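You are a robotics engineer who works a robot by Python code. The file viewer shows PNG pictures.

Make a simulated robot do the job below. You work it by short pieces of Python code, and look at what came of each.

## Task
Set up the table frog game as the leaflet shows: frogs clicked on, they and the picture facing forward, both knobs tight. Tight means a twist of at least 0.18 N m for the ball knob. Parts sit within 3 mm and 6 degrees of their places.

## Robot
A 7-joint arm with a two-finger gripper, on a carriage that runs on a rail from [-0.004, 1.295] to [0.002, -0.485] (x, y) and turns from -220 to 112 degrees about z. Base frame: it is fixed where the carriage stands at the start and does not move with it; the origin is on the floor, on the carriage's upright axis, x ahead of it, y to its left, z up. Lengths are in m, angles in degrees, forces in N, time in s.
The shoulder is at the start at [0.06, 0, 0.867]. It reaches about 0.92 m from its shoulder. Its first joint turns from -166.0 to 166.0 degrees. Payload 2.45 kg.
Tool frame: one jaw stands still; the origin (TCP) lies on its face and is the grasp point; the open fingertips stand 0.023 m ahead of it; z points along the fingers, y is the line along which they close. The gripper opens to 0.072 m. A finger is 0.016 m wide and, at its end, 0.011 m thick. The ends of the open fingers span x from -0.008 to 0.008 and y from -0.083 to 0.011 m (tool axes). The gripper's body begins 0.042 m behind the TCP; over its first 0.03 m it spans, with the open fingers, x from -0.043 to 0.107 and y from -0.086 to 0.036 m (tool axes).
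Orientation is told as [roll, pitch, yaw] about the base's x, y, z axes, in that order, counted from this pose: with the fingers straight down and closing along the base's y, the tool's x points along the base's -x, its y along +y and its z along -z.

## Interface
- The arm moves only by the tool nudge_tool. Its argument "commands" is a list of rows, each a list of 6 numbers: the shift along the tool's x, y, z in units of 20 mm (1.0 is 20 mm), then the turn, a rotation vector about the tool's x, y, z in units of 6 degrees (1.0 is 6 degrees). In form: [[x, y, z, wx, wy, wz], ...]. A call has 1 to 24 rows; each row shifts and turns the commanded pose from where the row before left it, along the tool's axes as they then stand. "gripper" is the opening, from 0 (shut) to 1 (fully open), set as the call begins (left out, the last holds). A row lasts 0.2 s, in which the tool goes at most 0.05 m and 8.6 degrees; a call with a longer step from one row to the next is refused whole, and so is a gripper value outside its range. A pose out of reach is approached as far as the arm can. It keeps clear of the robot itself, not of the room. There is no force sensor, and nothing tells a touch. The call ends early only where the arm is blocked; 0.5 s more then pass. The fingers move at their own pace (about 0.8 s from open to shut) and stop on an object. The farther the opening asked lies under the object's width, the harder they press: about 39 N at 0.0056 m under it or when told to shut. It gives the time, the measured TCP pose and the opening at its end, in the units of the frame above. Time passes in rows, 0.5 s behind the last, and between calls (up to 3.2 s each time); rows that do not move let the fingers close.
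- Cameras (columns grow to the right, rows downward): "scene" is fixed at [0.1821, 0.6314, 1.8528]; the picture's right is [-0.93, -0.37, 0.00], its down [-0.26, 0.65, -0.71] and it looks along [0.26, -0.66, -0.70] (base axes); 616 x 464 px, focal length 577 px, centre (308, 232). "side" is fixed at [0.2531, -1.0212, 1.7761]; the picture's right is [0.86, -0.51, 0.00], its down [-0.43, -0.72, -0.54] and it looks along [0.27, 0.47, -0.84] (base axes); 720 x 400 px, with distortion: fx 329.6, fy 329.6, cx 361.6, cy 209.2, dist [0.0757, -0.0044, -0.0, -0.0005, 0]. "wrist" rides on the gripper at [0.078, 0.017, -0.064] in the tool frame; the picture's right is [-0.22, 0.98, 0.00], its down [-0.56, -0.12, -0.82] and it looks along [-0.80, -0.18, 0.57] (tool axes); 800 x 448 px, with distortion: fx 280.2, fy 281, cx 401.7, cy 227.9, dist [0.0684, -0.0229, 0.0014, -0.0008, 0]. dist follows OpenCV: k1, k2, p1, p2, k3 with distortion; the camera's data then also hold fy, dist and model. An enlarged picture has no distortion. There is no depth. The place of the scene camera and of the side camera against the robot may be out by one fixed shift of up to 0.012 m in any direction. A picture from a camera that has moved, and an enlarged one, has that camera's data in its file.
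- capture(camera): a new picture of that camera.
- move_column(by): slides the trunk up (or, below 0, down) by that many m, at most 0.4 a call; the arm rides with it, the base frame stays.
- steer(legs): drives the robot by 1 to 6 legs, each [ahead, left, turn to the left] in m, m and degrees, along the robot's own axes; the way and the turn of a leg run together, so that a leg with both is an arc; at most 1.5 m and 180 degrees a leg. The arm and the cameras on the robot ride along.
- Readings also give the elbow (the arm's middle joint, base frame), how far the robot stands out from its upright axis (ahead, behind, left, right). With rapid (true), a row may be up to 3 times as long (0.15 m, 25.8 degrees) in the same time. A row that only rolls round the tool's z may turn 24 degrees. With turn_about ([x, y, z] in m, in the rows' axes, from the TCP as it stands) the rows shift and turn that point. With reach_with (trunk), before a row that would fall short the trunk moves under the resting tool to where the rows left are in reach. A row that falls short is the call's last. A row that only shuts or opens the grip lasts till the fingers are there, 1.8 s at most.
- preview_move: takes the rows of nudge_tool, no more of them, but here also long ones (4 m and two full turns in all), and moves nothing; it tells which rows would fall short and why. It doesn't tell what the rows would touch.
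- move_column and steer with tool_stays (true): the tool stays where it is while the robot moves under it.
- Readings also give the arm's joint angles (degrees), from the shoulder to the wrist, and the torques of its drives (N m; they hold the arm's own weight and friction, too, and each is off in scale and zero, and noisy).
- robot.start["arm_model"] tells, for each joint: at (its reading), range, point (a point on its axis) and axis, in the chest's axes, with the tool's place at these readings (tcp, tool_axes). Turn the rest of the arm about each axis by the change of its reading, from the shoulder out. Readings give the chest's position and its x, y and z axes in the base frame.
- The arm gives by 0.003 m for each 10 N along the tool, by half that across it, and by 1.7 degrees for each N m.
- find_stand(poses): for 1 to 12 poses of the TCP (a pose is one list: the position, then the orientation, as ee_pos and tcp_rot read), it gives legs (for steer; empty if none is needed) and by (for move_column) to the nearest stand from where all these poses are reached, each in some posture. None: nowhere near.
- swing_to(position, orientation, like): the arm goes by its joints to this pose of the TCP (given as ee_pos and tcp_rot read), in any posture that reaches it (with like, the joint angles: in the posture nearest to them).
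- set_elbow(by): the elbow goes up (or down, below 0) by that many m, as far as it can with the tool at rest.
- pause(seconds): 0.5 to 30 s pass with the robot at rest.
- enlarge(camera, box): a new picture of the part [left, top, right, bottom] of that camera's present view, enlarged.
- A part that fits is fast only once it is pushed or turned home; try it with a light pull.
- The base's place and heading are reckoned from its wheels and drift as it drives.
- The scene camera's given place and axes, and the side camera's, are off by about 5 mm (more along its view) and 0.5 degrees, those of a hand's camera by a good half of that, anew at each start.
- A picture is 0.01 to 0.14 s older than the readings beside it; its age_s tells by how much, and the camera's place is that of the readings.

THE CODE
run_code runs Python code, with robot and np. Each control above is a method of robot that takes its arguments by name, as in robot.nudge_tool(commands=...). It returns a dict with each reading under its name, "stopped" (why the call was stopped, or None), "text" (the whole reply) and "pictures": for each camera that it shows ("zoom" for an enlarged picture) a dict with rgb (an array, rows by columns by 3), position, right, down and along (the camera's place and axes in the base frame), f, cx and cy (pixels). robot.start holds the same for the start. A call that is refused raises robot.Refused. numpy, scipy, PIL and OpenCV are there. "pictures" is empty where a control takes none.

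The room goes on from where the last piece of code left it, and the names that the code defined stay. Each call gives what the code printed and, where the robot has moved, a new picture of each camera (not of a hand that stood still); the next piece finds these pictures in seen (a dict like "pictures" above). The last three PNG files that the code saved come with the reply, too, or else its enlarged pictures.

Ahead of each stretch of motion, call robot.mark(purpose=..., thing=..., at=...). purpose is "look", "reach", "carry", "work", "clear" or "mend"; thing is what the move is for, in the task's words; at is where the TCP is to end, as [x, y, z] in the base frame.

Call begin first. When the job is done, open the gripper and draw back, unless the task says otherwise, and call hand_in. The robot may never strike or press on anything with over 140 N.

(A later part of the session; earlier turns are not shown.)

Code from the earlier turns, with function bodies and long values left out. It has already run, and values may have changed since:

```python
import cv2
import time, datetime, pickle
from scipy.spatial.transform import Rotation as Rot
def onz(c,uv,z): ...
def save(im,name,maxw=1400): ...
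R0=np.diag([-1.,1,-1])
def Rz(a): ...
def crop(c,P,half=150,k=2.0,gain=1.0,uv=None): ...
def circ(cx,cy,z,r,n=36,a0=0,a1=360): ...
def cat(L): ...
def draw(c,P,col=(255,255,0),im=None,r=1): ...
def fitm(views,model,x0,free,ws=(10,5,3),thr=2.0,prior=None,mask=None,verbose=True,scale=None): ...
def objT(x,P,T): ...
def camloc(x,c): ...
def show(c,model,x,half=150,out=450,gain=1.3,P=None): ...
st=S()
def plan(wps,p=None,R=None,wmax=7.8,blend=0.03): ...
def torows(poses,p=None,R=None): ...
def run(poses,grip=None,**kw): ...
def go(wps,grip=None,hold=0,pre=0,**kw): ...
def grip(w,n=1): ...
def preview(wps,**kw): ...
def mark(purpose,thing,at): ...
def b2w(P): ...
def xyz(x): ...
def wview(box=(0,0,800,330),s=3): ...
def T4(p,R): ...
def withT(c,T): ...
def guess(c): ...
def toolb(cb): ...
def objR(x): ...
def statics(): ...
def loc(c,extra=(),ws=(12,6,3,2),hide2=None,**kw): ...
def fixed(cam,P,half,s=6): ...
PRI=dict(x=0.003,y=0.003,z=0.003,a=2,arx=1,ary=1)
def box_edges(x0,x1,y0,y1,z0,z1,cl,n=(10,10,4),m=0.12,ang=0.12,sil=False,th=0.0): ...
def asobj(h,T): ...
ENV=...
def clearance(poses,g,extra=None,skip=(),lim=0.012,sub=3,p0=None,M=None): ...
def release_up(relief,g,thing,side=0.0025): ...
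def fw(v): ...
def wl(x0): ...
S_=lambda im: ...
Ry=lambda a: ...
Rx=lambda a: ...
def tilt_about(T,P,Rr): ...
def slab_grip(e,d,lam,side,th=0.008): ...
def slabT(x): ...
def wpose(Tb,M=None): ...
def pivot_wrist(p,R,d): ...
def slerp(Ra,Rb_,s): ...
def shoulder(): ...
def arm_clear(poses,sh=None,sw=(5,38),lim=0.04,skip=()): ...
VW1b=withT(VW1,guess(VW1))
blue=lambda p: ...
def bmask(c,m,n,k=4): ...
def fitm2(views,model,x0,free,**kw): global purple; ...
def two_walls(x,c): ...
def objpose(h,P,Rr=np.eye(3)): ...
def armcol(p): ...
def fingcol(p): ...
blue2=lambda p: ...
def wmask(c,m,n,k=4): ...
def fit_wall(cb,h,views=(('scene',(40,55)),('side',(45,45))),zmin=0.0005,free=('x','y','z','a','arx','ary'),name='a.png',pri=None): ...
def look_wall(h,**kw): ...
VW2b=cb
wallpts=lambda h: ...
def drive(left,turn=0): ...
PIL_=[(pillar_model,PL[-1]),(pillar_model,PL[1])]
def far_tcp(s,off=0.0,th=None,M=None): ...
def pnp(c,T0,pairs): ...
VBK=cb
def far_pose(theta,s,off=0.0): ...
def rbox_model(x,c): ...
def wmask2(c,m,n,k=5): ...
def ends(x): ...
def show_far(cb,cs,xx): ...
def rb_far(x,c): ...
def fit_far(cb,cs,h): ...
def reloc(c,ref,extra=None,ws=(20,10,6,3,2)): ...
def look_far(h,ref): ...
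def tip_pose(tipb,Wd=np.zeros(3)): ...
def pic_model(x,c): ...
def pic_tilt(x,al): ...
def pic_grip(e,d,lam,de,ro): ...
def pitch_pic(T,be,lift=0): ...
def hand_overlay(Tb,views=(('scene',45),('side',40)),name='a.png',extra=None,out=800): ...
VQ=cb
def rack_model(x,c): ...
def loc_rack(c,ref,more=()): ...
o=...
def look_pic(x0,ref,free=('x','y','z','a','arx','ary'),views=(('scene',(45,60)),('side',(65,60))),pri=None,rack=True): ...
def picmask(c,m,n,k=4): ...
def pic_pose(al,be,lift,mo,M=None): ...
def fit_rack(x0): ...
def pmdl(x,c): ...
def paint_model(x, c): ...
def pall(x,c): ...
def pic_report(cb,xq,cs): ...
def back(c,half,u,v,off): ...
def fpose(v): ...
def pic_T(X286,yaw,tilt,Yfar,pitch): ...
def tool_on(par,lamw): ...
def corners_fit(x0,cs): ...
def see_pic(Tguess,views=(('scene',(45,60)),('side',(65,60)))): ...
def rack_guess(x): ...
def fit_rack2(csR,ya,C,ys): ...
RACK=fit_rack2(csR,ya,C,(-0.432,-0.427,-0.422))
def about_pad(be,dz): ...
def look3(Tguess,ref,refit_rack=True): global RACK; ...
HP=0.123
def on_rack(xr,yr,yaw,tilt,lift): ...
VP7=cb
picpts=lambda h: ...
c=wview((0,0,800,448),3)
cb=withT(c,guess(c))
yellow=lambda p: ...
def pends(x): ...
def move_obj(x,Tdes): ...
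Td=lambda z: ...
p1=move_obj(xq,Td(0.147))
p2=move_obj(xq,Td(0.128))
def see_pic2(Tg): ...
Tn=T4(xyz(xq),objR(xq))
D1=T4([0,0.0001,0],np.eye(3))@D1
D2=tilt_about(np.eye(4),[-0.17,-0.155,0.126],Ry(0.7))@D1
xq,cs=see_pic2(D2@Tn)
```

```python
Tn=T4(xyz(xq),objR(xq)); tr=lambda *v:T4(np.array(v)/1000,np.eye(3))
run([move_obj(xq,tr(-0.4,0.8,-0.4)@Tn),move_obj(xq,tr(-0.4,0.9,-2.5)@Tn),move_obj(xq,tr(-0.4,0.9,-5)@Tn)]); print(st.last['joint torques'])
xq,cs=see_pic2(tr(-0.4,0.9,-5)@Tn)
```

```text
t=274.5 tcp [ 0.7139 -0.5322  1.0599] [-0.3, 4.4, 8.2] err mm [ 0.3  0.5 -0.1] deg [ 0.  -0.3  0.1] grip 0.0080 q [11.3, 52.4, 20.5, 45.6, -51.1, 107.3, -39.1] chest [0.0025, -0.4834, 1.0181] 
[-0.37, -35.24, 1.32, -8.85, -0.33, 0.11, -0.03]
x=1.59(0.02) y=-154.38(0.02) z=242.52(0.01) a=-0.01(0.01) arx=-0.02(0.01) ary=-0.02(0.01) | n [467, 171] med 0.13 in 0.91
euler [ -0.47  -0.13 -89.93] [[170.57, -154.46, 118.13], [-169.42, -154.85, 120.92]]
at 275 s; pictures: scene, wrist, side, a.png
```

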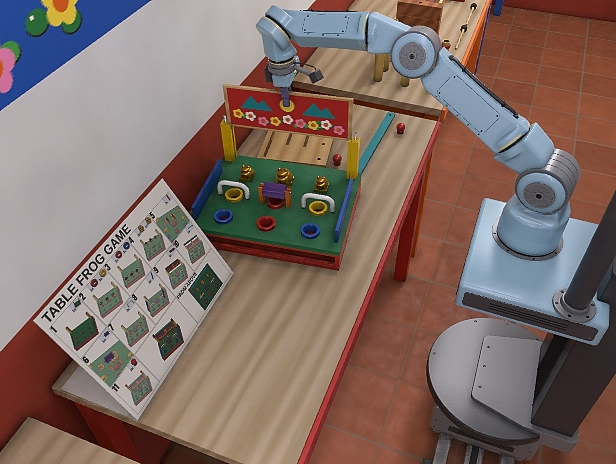

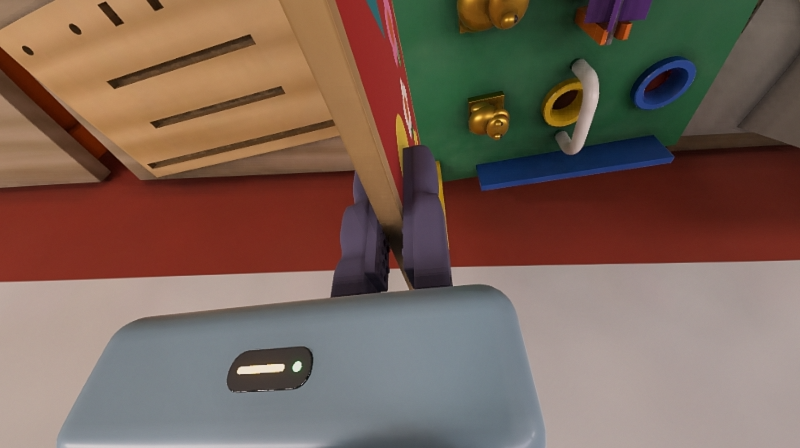

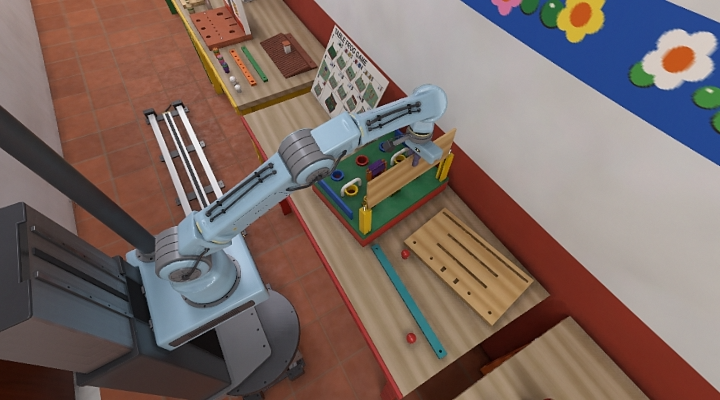

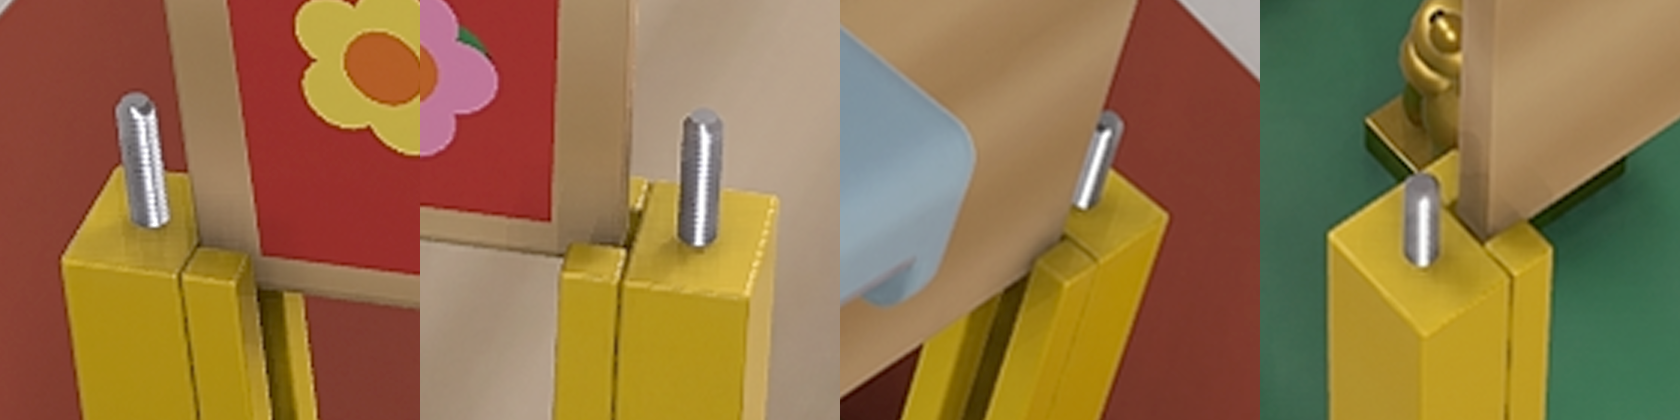

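```python
Te=lambda z:T4([-0.0002,-0.1551,HP+z],Ry(-0.15)@Rz(-90))
go([move_obj(xq,Te(0.108))+(0.008,),move_obj(xq,Te(0.03))+(0.018,),move_obj(xq,Te(0.005))+(0.012,)],blend=0.002); print(st.last['joint torques'])
xq,cs=see_pic2(Td(0.005))
```

```text
t=276.7 tcp [ 0.7119 -0.5323  0.9441] [-0.1, 3.9, 8.1] err mm [-0.2  1.3 -1.4] deg [-0.1 -0.2  0.1] grip 0.0080 q [13.7, 56.1, 22.0, 59.5, -44.6, 85.1, -26.2] chest [0.0024, -0.4834, 1.0182] 
[0.54, -35.89, 2.25, -7.99, -0.07, -0.04, 0.04]
x=-0.20(0.90) y=-154.87(0.02) z=127.42(0.02) a=0.11(0.01) arx=-0.01(0.01) ary=-3.64(0.01) | n [340, 54] med 0.04 in 0.98
euler [ -0.02  -3.64 -89.89] [[169.77, -162.36, 4.61], [-170.23, -163.0, 4.73]]
at 277 s; pictures: scene, wrist, side, a.png
```

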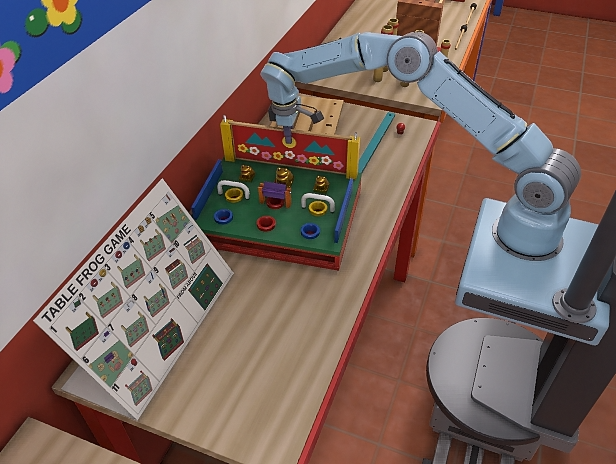

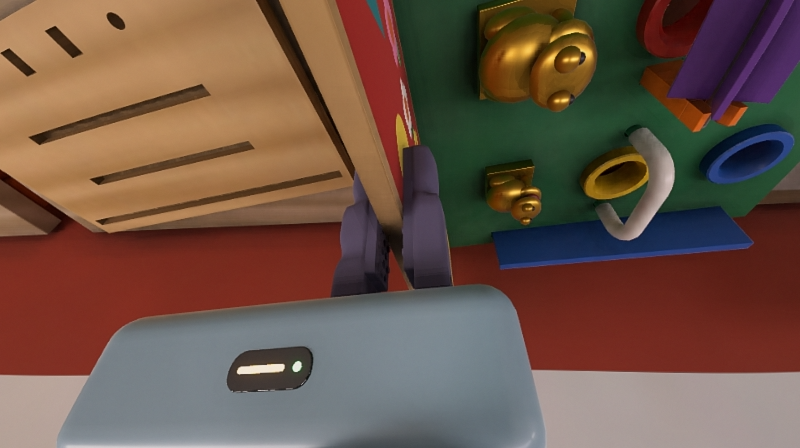

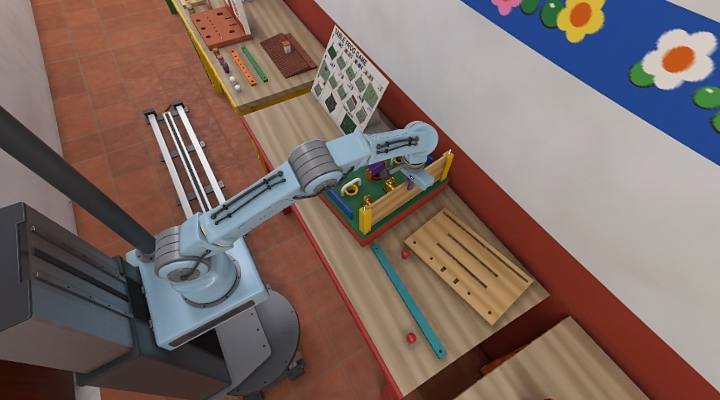

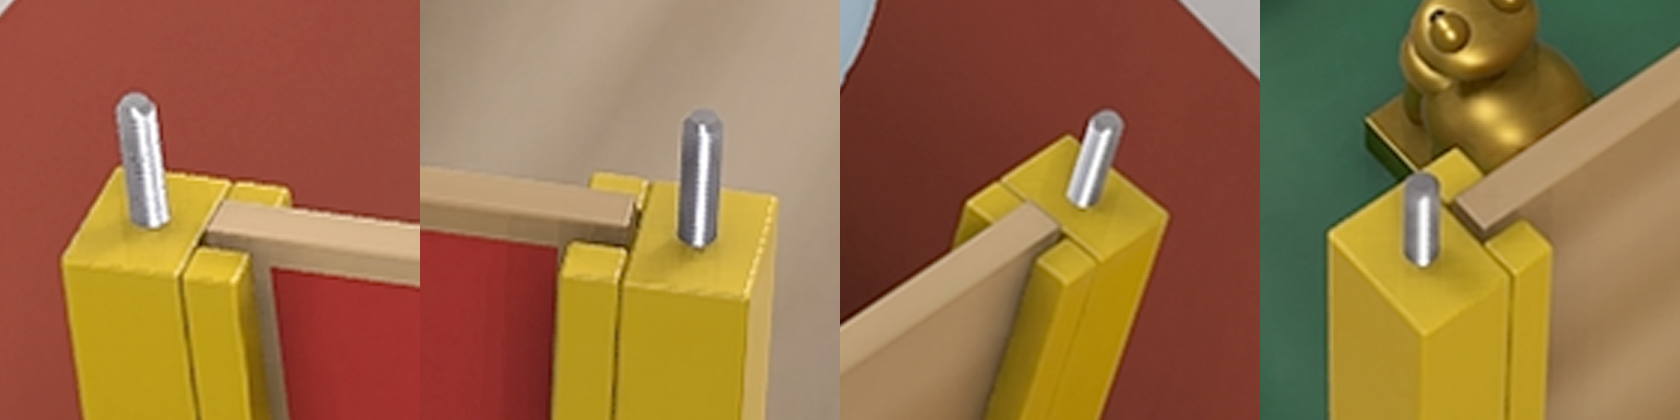

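```python
p2=st.p+[0,0,-0.0072]; mark('work','picture',p2)
go([(p2,None,0.004)]); print(st.last['joint torques'])
x0=asobj(xq,Td(0.0)); cs=[fixed(v,[0,-0.155,0.06],hf,6) for v,hf in (('scene',(80,45)),('side',(62,55)))]
def top_mdl(x,c):
    P,T,V=pic_model(x,c); b=paint_model(x,c); L=(b[0]-xyz(x))@objR(x)
    return np.vstack([P,b[0]]),np.vstack([T,b[1]]),np.r_[V&(np.abs(P[:,0])<0.15)&(P[:,2]>0.1),b[2]&(L[:,2]>-0.02)&(np.abs(b[0][:,0])<0.15)]
xq=fitm(cs,top_mdl,x0,['y','z','a','arx'],ws=(8,5,2.5),prior=PRI,mask=picmask)
save(np.hstack([cv2.resize(crop(c_,[0,-0.155,0.06],(hf,hf*0.62),1)['rgb'],(900,558)) for c_,hf in zip(cs,(470,370))]),'a.png',1800)
```

```text
t=277.3 tcp [ 0.7125 -0.5332  0.9422] [-0.1, 3.9, 8.1] err mm [0.4 0.4 3.9] deg [-0.1 -0.2  0.1] grip 0.0080 q [13.7, 56.4, 22.0, 59.6, -44.5, 84.6, -25.9] chest [0.002, -0.4833, 1.0183] 
[0.04, -30.99, 1.66, -6.14, -0.29, 0.02, -0.03]
y=-155.09(0.02) z=123.71(0.02) a=0.08(0.01) arx=0.01(0.01) | n [188, 55] med 0.24 in 1.00
at 277 s; pictures: scene, wrist, side, a.png
```

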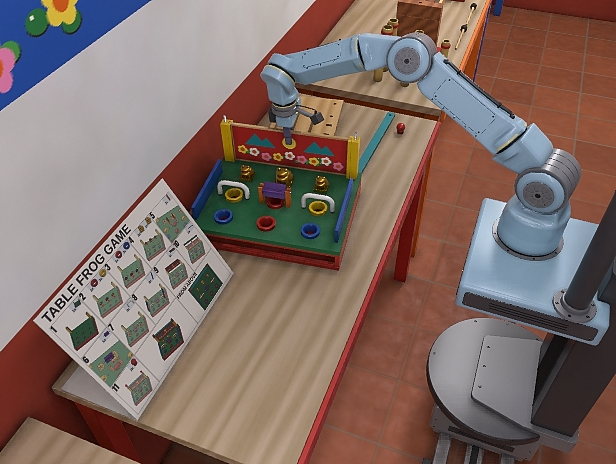

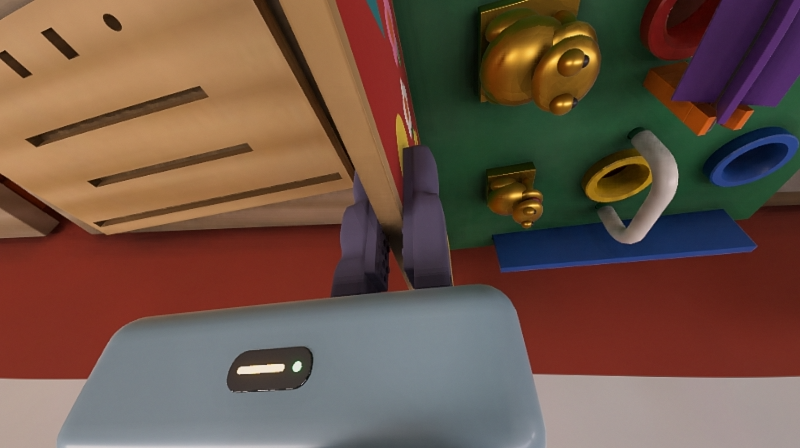

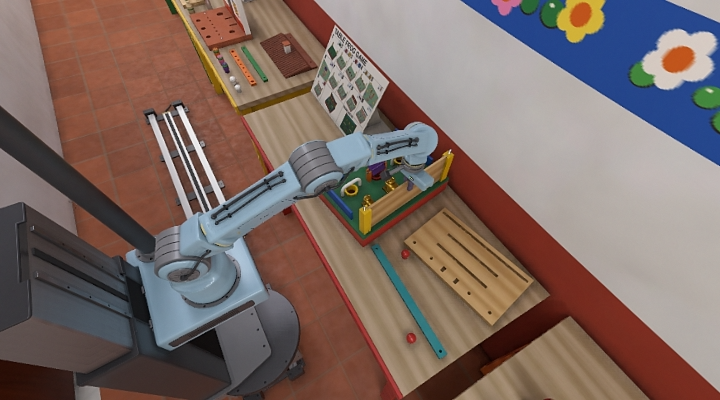

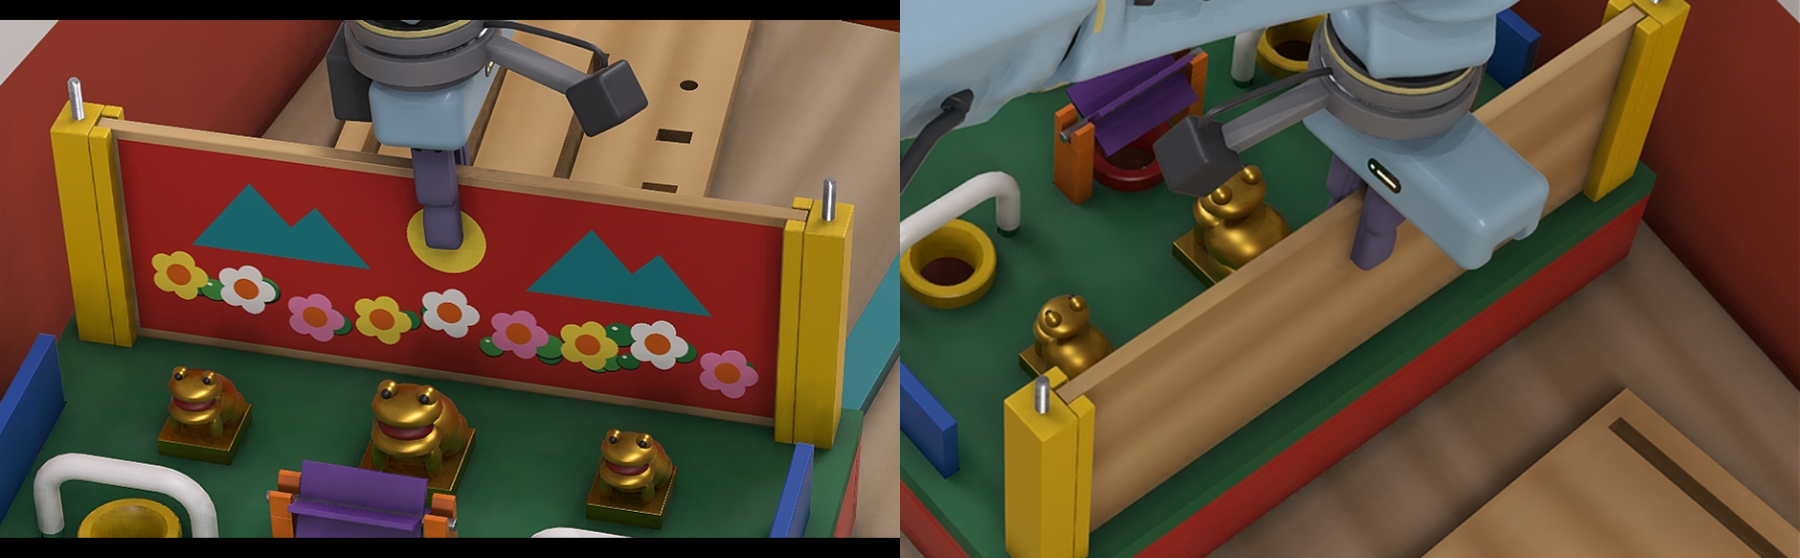

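```python
ENV['panel']=(-0.17,0.17,-0.1592,-0.1508,0,0.124)
teal=lambda p:(p[:,1]>1.25*p[:,0])&(p[:,2]>1.15*p[:,0])&(p[:,2]<1.25*p[:,1])
def bar_model(x,c):
    cl=camloc(x,c); P,T,V=box_edges(-x['lx']/2,x['lx']/2,-x['ly']/2,x['ly']/2,-x['hv'],0,cl,(8,90,4),m=0.05,ang=0.12)
    V&=(P[:,2]>-x['hv']+1e-6)|bool(x.get('bot'))
    L=[circ(0,s*x['hy'],0,x['hr'],20) for s in (-1,1)]; Q,Tq_=cat(L)
    return objT(x,np.vstack([P,Q]),np.vstack([T,Tq_]))+(np.r_[V,np.ones(len(Q),bool)],)
hn=onz(VQ,[(1311*VQ['rgb'].shape[1]/1600,203*VQ['rgb'].shape[1]/1600)],-0.058)[0]; hf_=np.array([-0.2313,-0.5641,-0.058]); print(hn,np.linalg.norm(hn-hf_))
cc_=(hn+hf_)/2; ya=np.degrees(np.arctan2(-(hn-hf_)[0],(hn-hf_)[1]))
csB=[fixed('scene',cc_,(28,40),6),fixed('side',cc_,(48,66),6)]
xb=dict(x=cc_[0],y=cc_[1],z=-0.058,a=ya,lx=0.026,ly=0.386,hv=0.012,hy=0.18,hr=0.004,bot=True)
xb=fitm2(csB+[VQ,VP7],bar_model,xb,['x','y','z','a','lx','ly','hy','hr','hv'],ws=(12,6,4,2.5),mask=lambda c,m,n:tealside(c,m,n)) if False else xb
def tealside(c,m,n,k=4):
    im=c['rgb']; H,W=im.shape[:2]; res=[]
    for sg in (-1,1):
        q=np.clip((m+sg*k*n).astype(int),0,[W-1,H-1]); res.append(im[q[:,1],q[:,0]].astype(float))
    return (teal(res[0])|teal(res[1]))&~armcol(res[0])&~armcol(res[1])
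xb=fitm2(csB+[VQ,VP7],bar_model,xb,['x','y','z','a','lx','ly','hy','hr','hv'],ws=(12,6,4,2.5),mask=tealside)
E0=objR(xb)@[0,0.175,0]+xyz(xb); E1=objR(xb)@[0,-0.175,0]+xyz(xb)
save(np.hstack([cv2.resize(show(c_,bar_model,xb,hf,450,P=Q),(450,450)) for c_,hf,Q in ((csB[1],80,E0),(csB[1],80,E1),(VQ,120,E0),(VP7,120,E0))]),'a.png',1800)
save(np.hstack([cv2.resize(crop(c_,Q,hf,450/2/hf,1.5)['rgb'],(450,450)) for c_,hf,Q in ((VW1b,90,[-0.277,-0.49,-0.053]),(VW2b,100,[-0.277,-0.49,-0.053]),(VBK,70,[-0.1088,-0.2861,-0.053]),(csB[1],60,[-0.277,-0.49,-0.053]))]),'b.png',1800)
```

```text
[-0.1688 -0.2103 -0.058 ] 0.3592928025161276
x=-200.32(0.01) y=-387.08(0.03) z=-58.51(0.02) a=-9.94(0.01) lx=25.65(0.01) ly=389.77(0.07) hy=179.95(0.03) hr=3.85(0.01) hv=11.76(0.05) | n [249, 317, 69, 91] med 0.23 in 0.99
at 277 s; pictures: a.png, b.png
```

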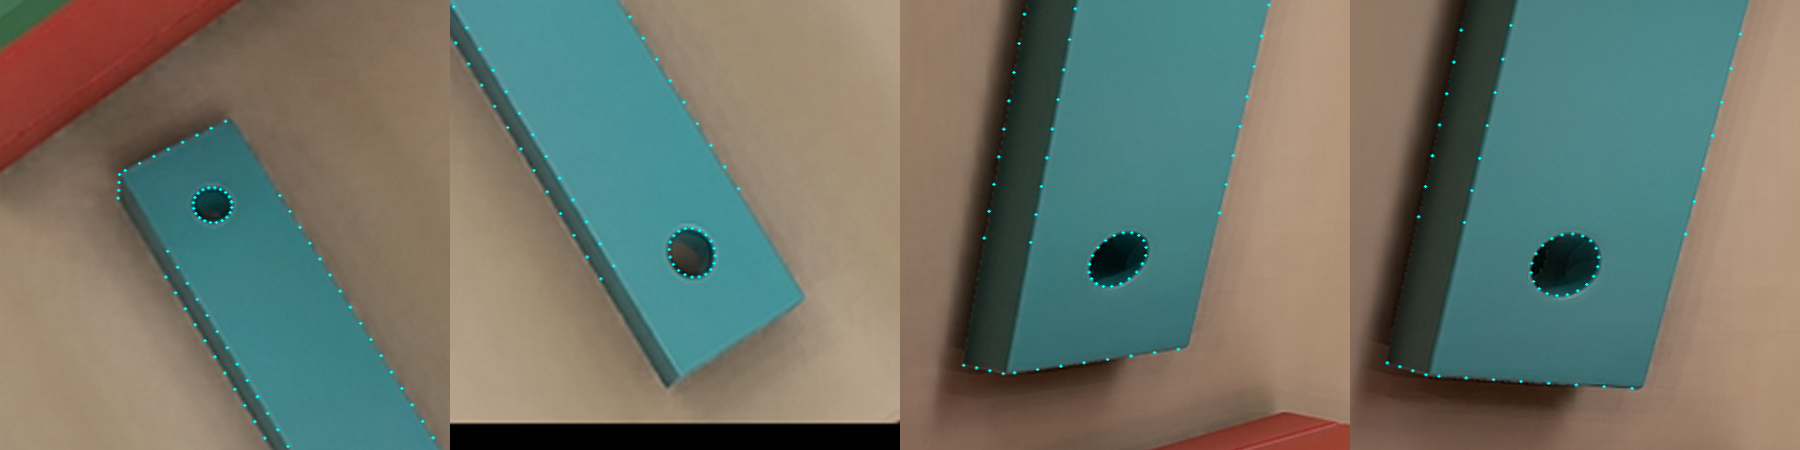

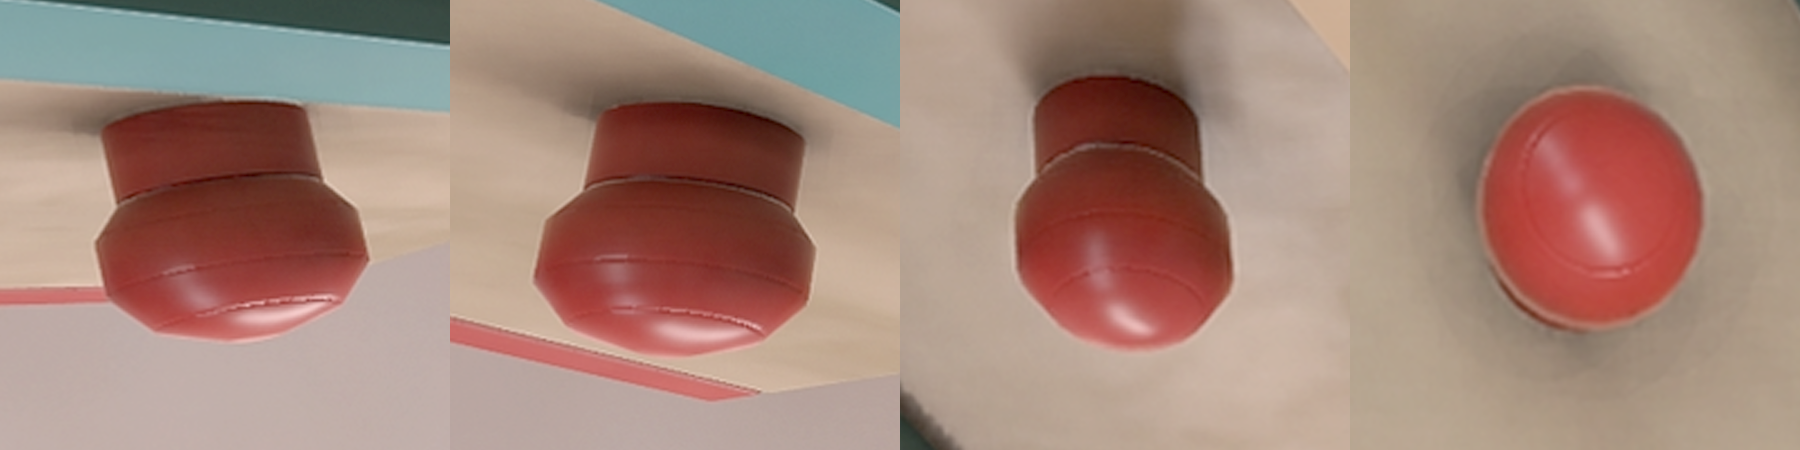

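```python
print(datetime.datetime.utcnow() if hasattr(datetime,'datetime') else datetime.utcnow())
ENV['rack']=(-0.085,0.146,-0.61,-0.237,-0.07,-0.0513)
GB=slab_grip(0.0,0.0095,0,90,0.0258); g,R=wpose(slabT(xb)@GB); hov=g-0.003*(-R[:,1])*0+0.003*R[:,1]+[0,0,0.03]
p0=st.p+[0,0,0.0045]; p1=p0+0.0025*st.R[:,1]
wps=[(p1,None,0.004,0.001),(p1+[0,0,0.035],None,0.015),(p1+[-0.015,-0.045,0.06],slerp(st.R,R,0.1)),(np.r_[b2w([-0.15,-0.34,0])[:2],0.95],slerp(st.R,R,0.8)),(hov+[0,0,0.06],R),(hov,R,0.03)]
ps=plan(wps,p=p0,blend=0.03); b=clearance(ps[3:],0.037,lim=0.025,p0=ps[2]); arm_clear(ps+[(g,R)]); r=preview(wps,blend=0.03)
assert min(v[0] for v in b.values())>0.003 if b else True
assert 'every row' in r['text']
release_up(0.0045,0.037,'picture')
mark('reach','top bar',g)
go(wps,blend=0.03)
c=wview((0,0,800,330),3); cb=withT(c,guess(c)); VB1=cb
x1=fitm2([cb],bar_model,dict(xb,hy=0.18),['x','y','z','a'],ws=(25,12,6,3),mask=tealside,prior=PRI)
o=bar_model(x1,cb); save(draw(dict(cb,rgb=cb['rgb'].copy()),o[0][o[2]&(((o[0]-cb['position'])@cb['along'])>0.03)],(255,255,0)),'a.png',1500)
```

```text
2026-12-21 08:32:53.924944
clearance: fix-panel 0.9@1 | rows 14
arm: all > 40 mm | max wrist 0.6769
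18 rows: every row is in reach
Traceback (most recent call last):
  File "code180", line 7, in <module>
    assert min(v[0] for v in b.values())>0.003 if b else True
           ^^^^^^^^^^^^^^^^^^^^^^^^^^^^^^^^^^^^^^^^^^^^^^^^^^
AssertionError
at 277 s; pictures: scene, wrist, side
```

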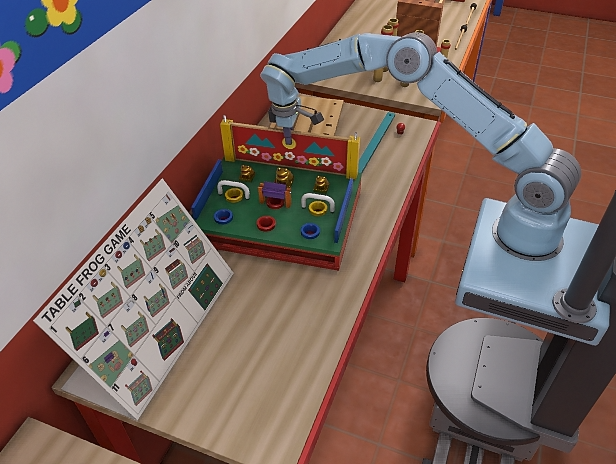

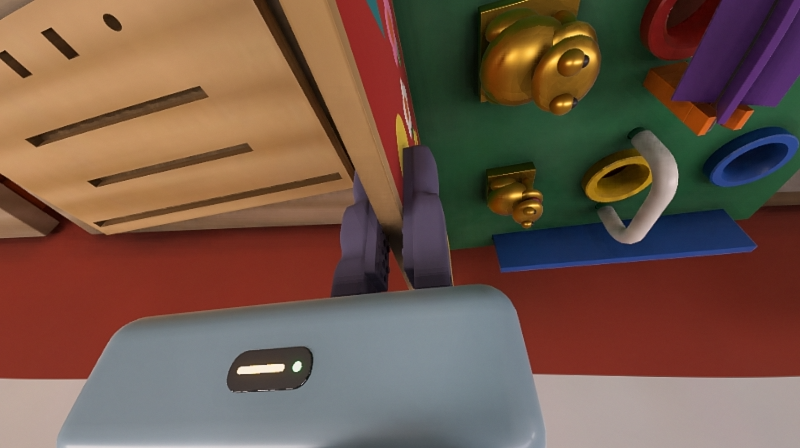

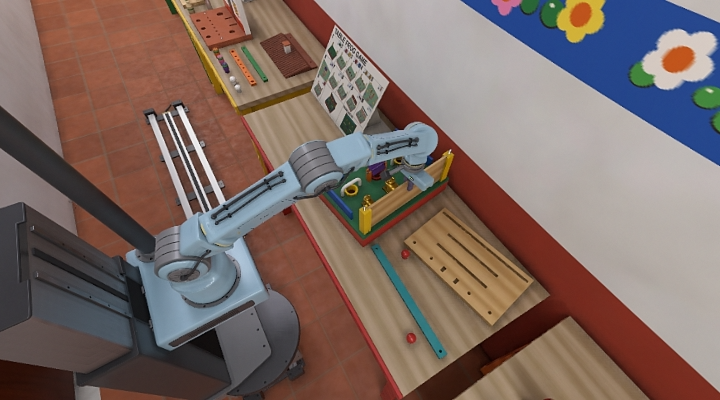

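```python
import inspect
GB=slab_grip(0,0.0095,0,90,0.0258)
gB,RB=wpose(slabT(xb)@GB)
print(gB,Rot.from_matrix(RB@R0.T).as_euler('xyz',degrees=True))
p0=st.p+[0,0,0.0045]
p1=p0+st.R[:,1]*0.0025
hov=gB+[0,0,0.032]+RB[:,1]*0.003
wps=[(p1,st.R,0.004,0.001),(p1+[0,0,0.066],st.R,0.022,0.018),((p1+hov)/2*[1,1,0]+[0,0,p1[2]+0.04],slerp(st.R,RB,0.5),0.045,0.06),(hov+[0,0,0.06],RB,0.045,0.04),(hov,RB,0.025)]
ps=plan(wps,p=p0,R=st.R)
b=clearance(ps,0.037,p0=(p0,st.R)); arm_clear(ps)
print(robot.preview_move(commands=torows(ps[:24],p0,st.R))['text'][:500])
```

```text
[ 0.5355 -0.7944  0.784 ] [ 0.      0.     88.3864]
clearance: fix-panel -1.9@1 | rows 18
arm: all > 40 mm | max wrist 0.6828
every row is in reach
at 277 s; pictures: scene, wrist, side
```

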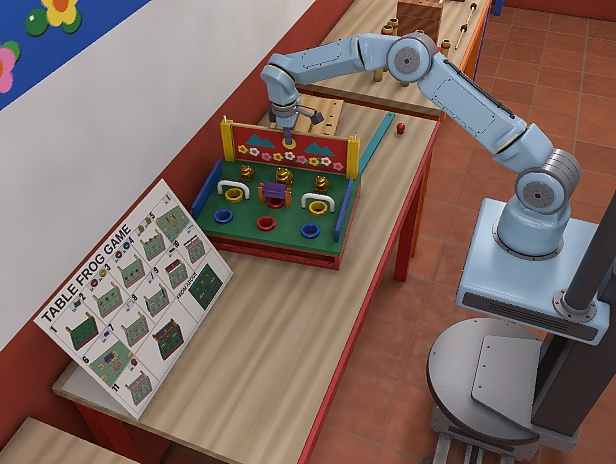

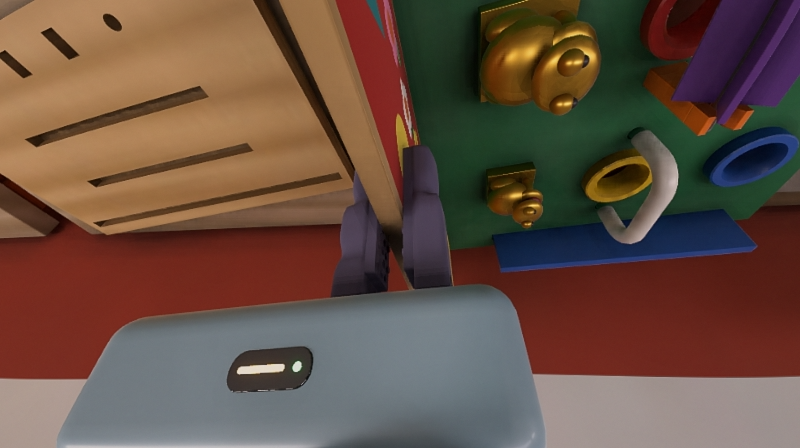

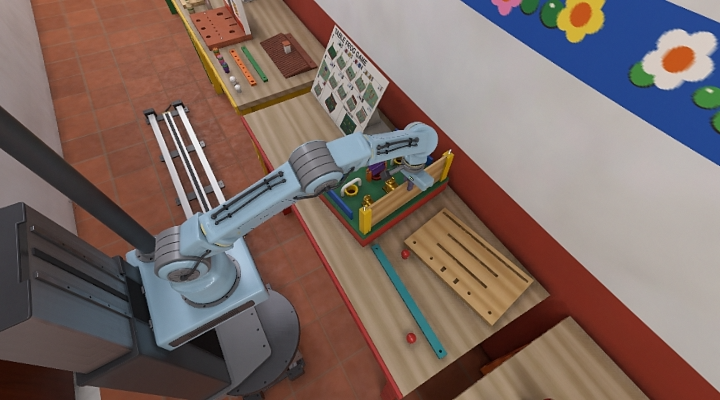

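```python
release_up(0.0045,0.037,'picture')
mark('reach','teal top bar',hov)
run(ps)
cB=wview((0,0,800,448),2); VB1=loc(cB,extra=statics()+PIL_)
xb2=fitm2([VB1],bar_model,xb,['x','y','a'],ws=(16,8,4),mask=tealside)
o=bar_model(xb2,VB1); save(draw(VB1,o[0][o[2]],(255,0,255)),'a.png',1600)
```

```text
t=277.9 tcp [ 0.7119 -0.5325  0.9416] [-0.1, 3.9, 8.1] err mm [-0.2  1.1 -1.2] deg [-0.1 -0.2  0.1] grip 0.0080 q [13.7, 56.2, 21.9, 59.6, -44.5, 84.8, -26.0] chest [0.0023, -0.4834, 1.018] 
t=278.6 tcp [ 0.712  -0.5325  0.9416] [-0.1, 3.9, 8.1] err mm [-0.1  1.1 -1.2] deg [-0.1 -0.2  0.1] grip 0.0371 q [13.7, 56.3, 21.9, 59.5, -44.5, 84.8, -26.1] chest [0.0023, -0.4834, 1.0182] 
t=282.6 tcp [ 0.5343 -0.796   0.8132] [0.0, -0.3, 88.6] err mm [ 1.8 -1.7 -2.8] deg [-0.  -0.3 -0.2] grip 0.0371 q [54.3, 57.4, 33.7, 91.8, -55.3, 51.5, -104.0] chest [0.0022, -0.4829, 1.0173] 
locate d mm [-0.76  0.8  -0.76] deg [-0.1  -0.1   0.04] sd [2.2  2.27 2.62] n [0, 0, 9, 0, 0, 0, 0, 0, 0] med 0.19 in 0.78
x=-64.10(nan) y=386.94(nan) a=-10.41(nan) | n [0] med nan in nan
at 283 s; pictures: scene, wrist, side, a.png
```

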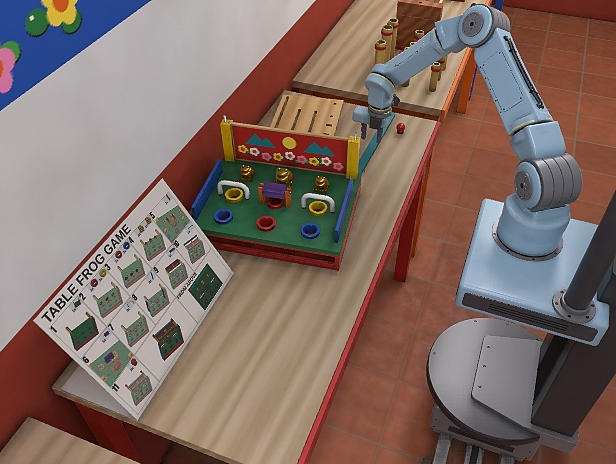

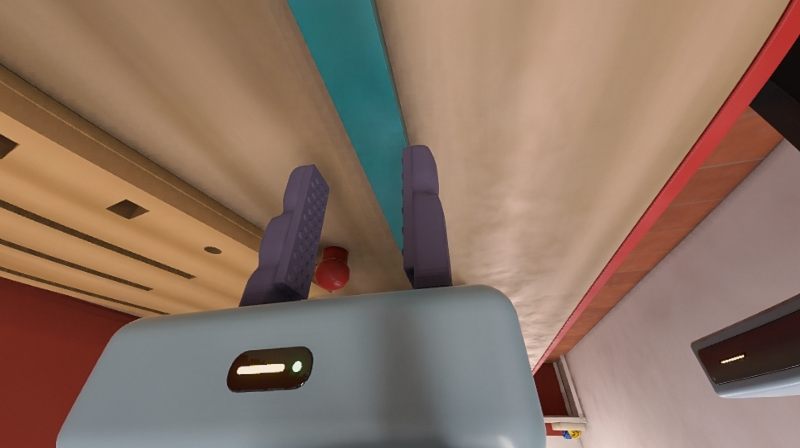

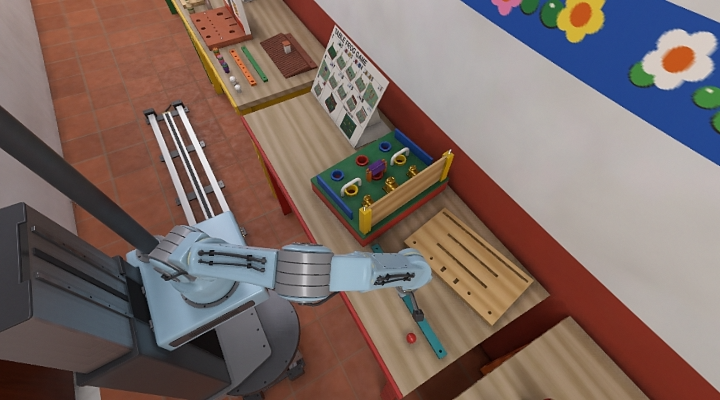

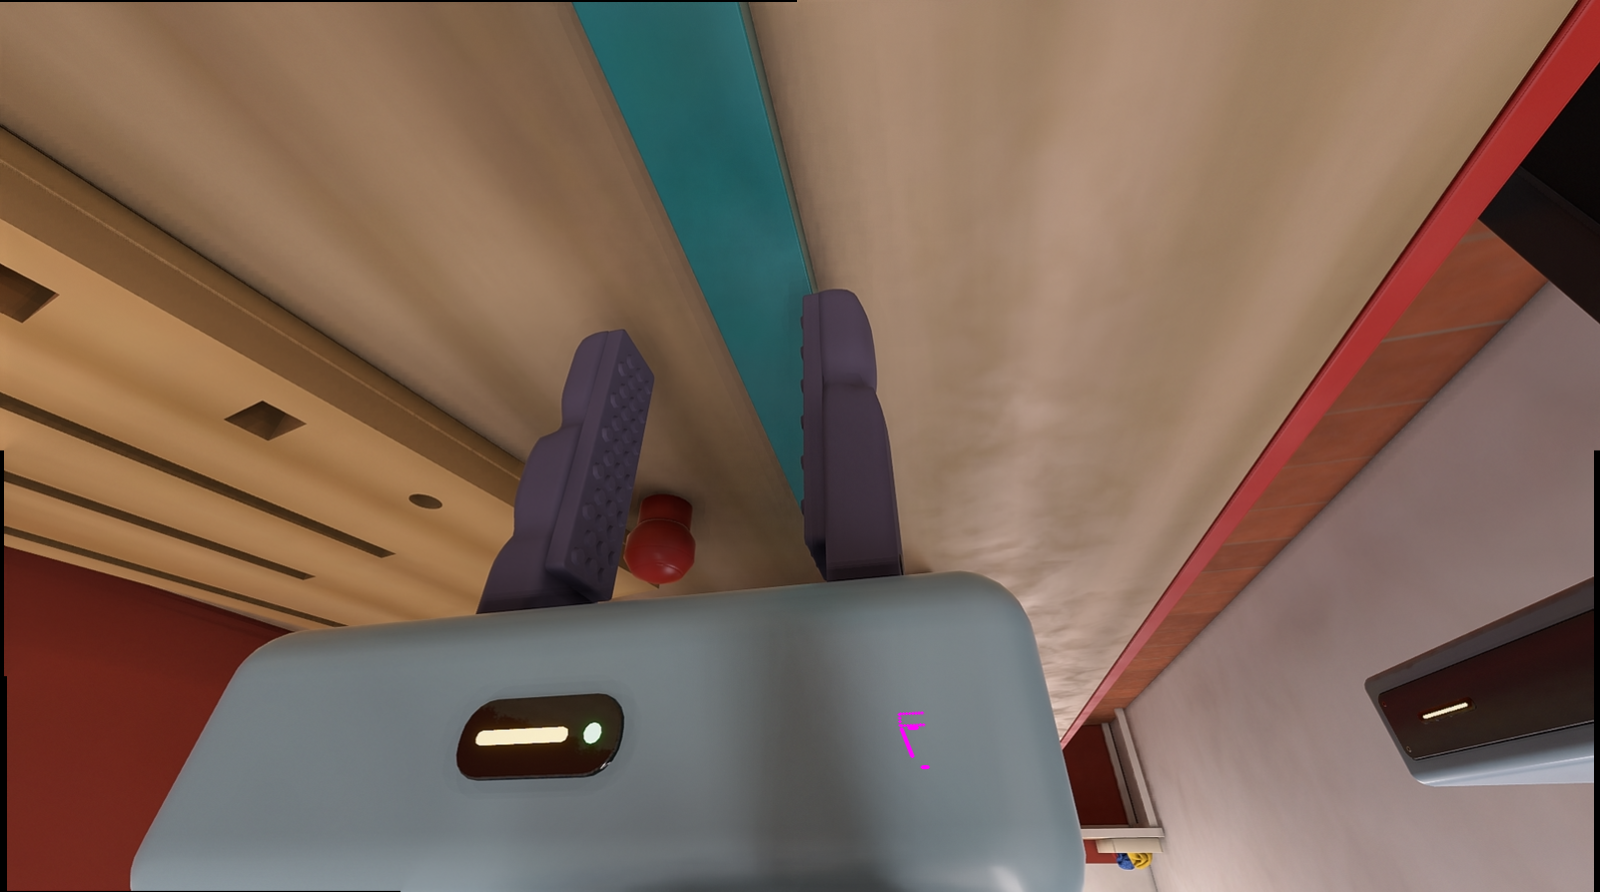

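```python
VB1=withT(cB,guess(cB))
for k in ('cmd','meas','q','g'): VB1[k]=cB[k]
xb2=fitm2([VB1],bar_model,xb,['x','a'],ws=(24,12,6,3),mask=tealside)
xb3=fitm2([VB1],bar_model,xb2,['x','a','z'],ws=(6,3),mask=tealside)
o=bar_model(xb3,VB1); im=draw(VB1,o[0][o[2]],(255,0,255))
o=rack_model(RACK,VB1); im=draw(VB1,o[0][o[2]] if len(o)>2 else o[0],(0,255,255),im=im)
im=draw(VB1,circ(-0.1088,-0.2861,-0.070,0.010,30)[0],(255,255,0),im=im)
save(im,'a.png',1600)
print(np.linalg.inv(toolb(VB1))@slabT(xb2)); print(np.linalg.inv(toolb(VB1))@slabT(xb3))
```

```text
x=-201.60(0.01) a=-9.89(0.02) | n [53] med 0.07 in 1.00
x=-201.50(0.03) a=-9.91(0.02) z=-58.81(0.09) | n [53] med 0.03 in 1.00
[[ 0.0007 -1.     -0.0054 -0.001 ]
 [-1.     -0.0007  0.0014 -0.0139]
 [-0.0014  0.0054 -1.      0.0429]
 [ 0.      0.      0.      1.    ]]
[[ 0.0011 -1.     -0.0054 -0.001 ]
 [-1.     -0.0011  0.0014 -0.014 ]
 [-0.0014  0.0054 -1.      0.0432]
 [ 0.      0.      0.      1.    ]]
at 283 s; pictures: a.png
```

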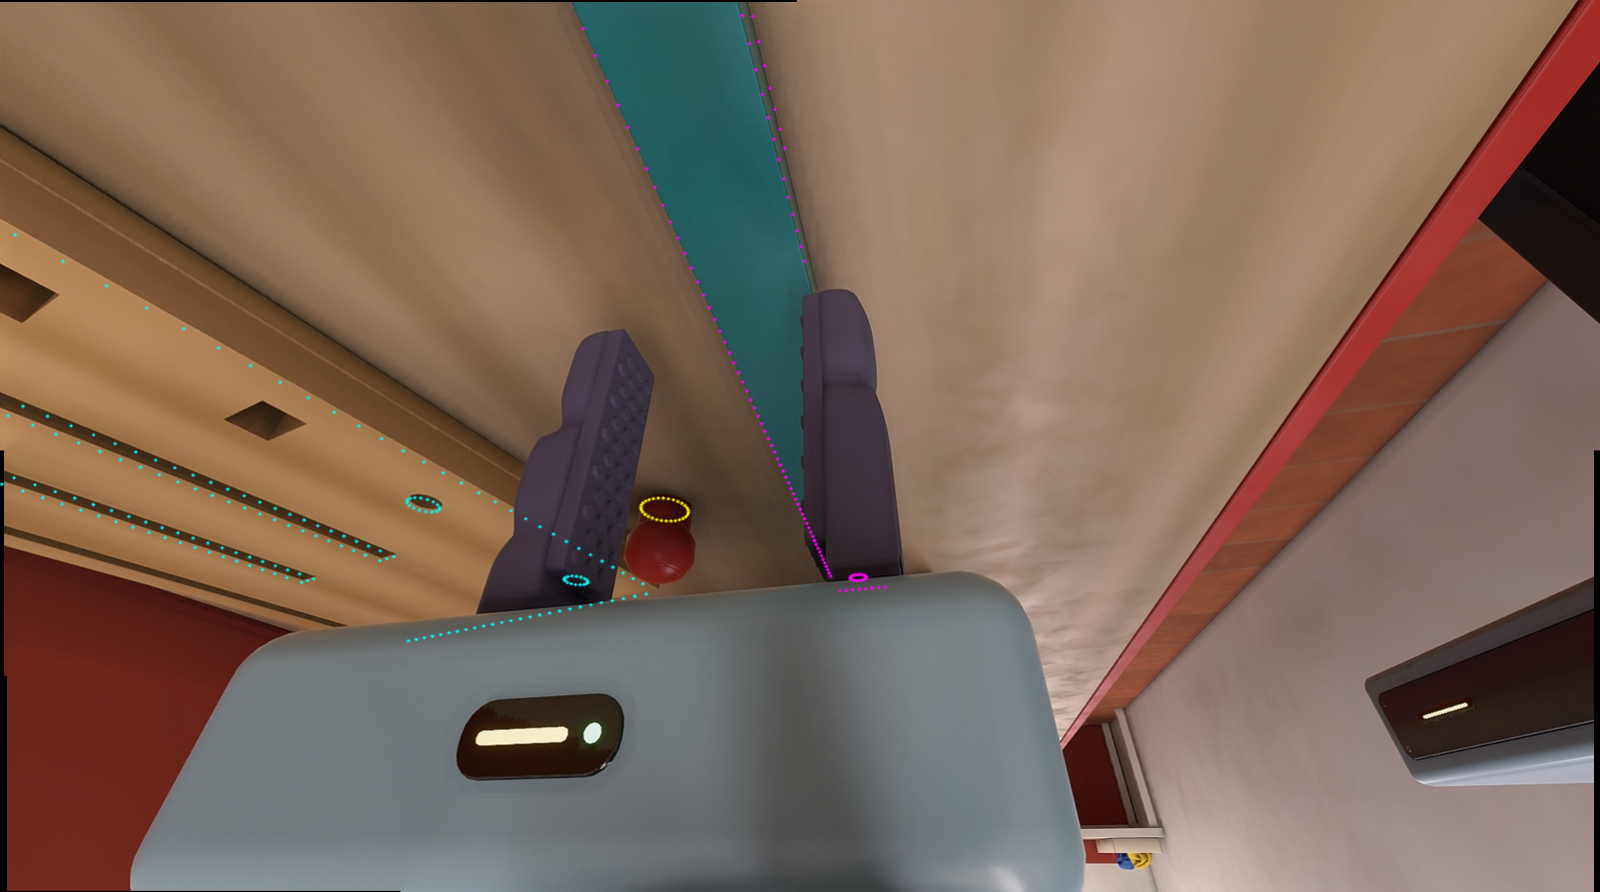

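```python
yv=st.R[:,1]; pg=st.p+[0,0,-0.029]
mark('reach','teal top bar',pg)
go([(st.p+yv*0.002+[0,0,-0.012],st.R,0.012,0.004),(pg+yv*0.002,st.R,0.009,0.001),(pg+yv*0.0005,st.R,0.004)])
grip(0.0)
cB2=wview((0,0,800,448),2); VB2=withT(cB2,guess(cB2))
for k in ('cmd','meas','q','g'): VB2[k]=cB2[k]
xb4=fitm2([VB2],bar_model,xb3,['x','a','z'],ws=(24,12,6,3),mask=tealside)
print(np.linalg.inv(toolb(VB2))@slabT(xb4))
o=bar_model(xb4,VB2); im=draw(VB2,o[0][o[2]],(255,0,255))
o=rack_model(RACK,VB2); im=draw(VB2,o[0][o[2]] if len(o)>2 else o[0],(0,255,255),im=im)
save(im,'a.png',1600)
```

```text
t=283.9 tcp [ 0.5337 -0.7927  0.7858] [0.0, -0.2, 88.6] err mm [ 1.7  1.6 -1.2] deg [-0.  -0.2 -0.2] grip 0.0371 q [53.3, 60.0, 32.1, 91.5, -56.1, 48.5, -101.9] chest [0.0021, -0.4828, 1.0173] 
t=284.7 tcp [ 0.5338 -0.7926  0.7858] [0.0, -0.2, 88.6] err mm [ 1.8  1.7 -1.2] deg [-0.  -0.2 -0.2] grip 0.0249 q [53.3, 60.0, 32.1, 91.5, -56.1, 48.5, -101.9] chest [0.0021, -0.4829, 1.0173] 
x=-201.44(0.03) a=-9.83(0.01) z=-59.34(0.06) | n [59] med 0.04 in 0.97
[[ 0.0008 -1.     -0.0036  0.0004]
 [-1.     -0.0008 -0.0012 -0.0133]
 [ 0.0012  0.0036 -1.      0.0152]
 [ 0.      0.      0.      1.    ]]
at 285 s; pictures: scene, wrist, side, a.png
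```

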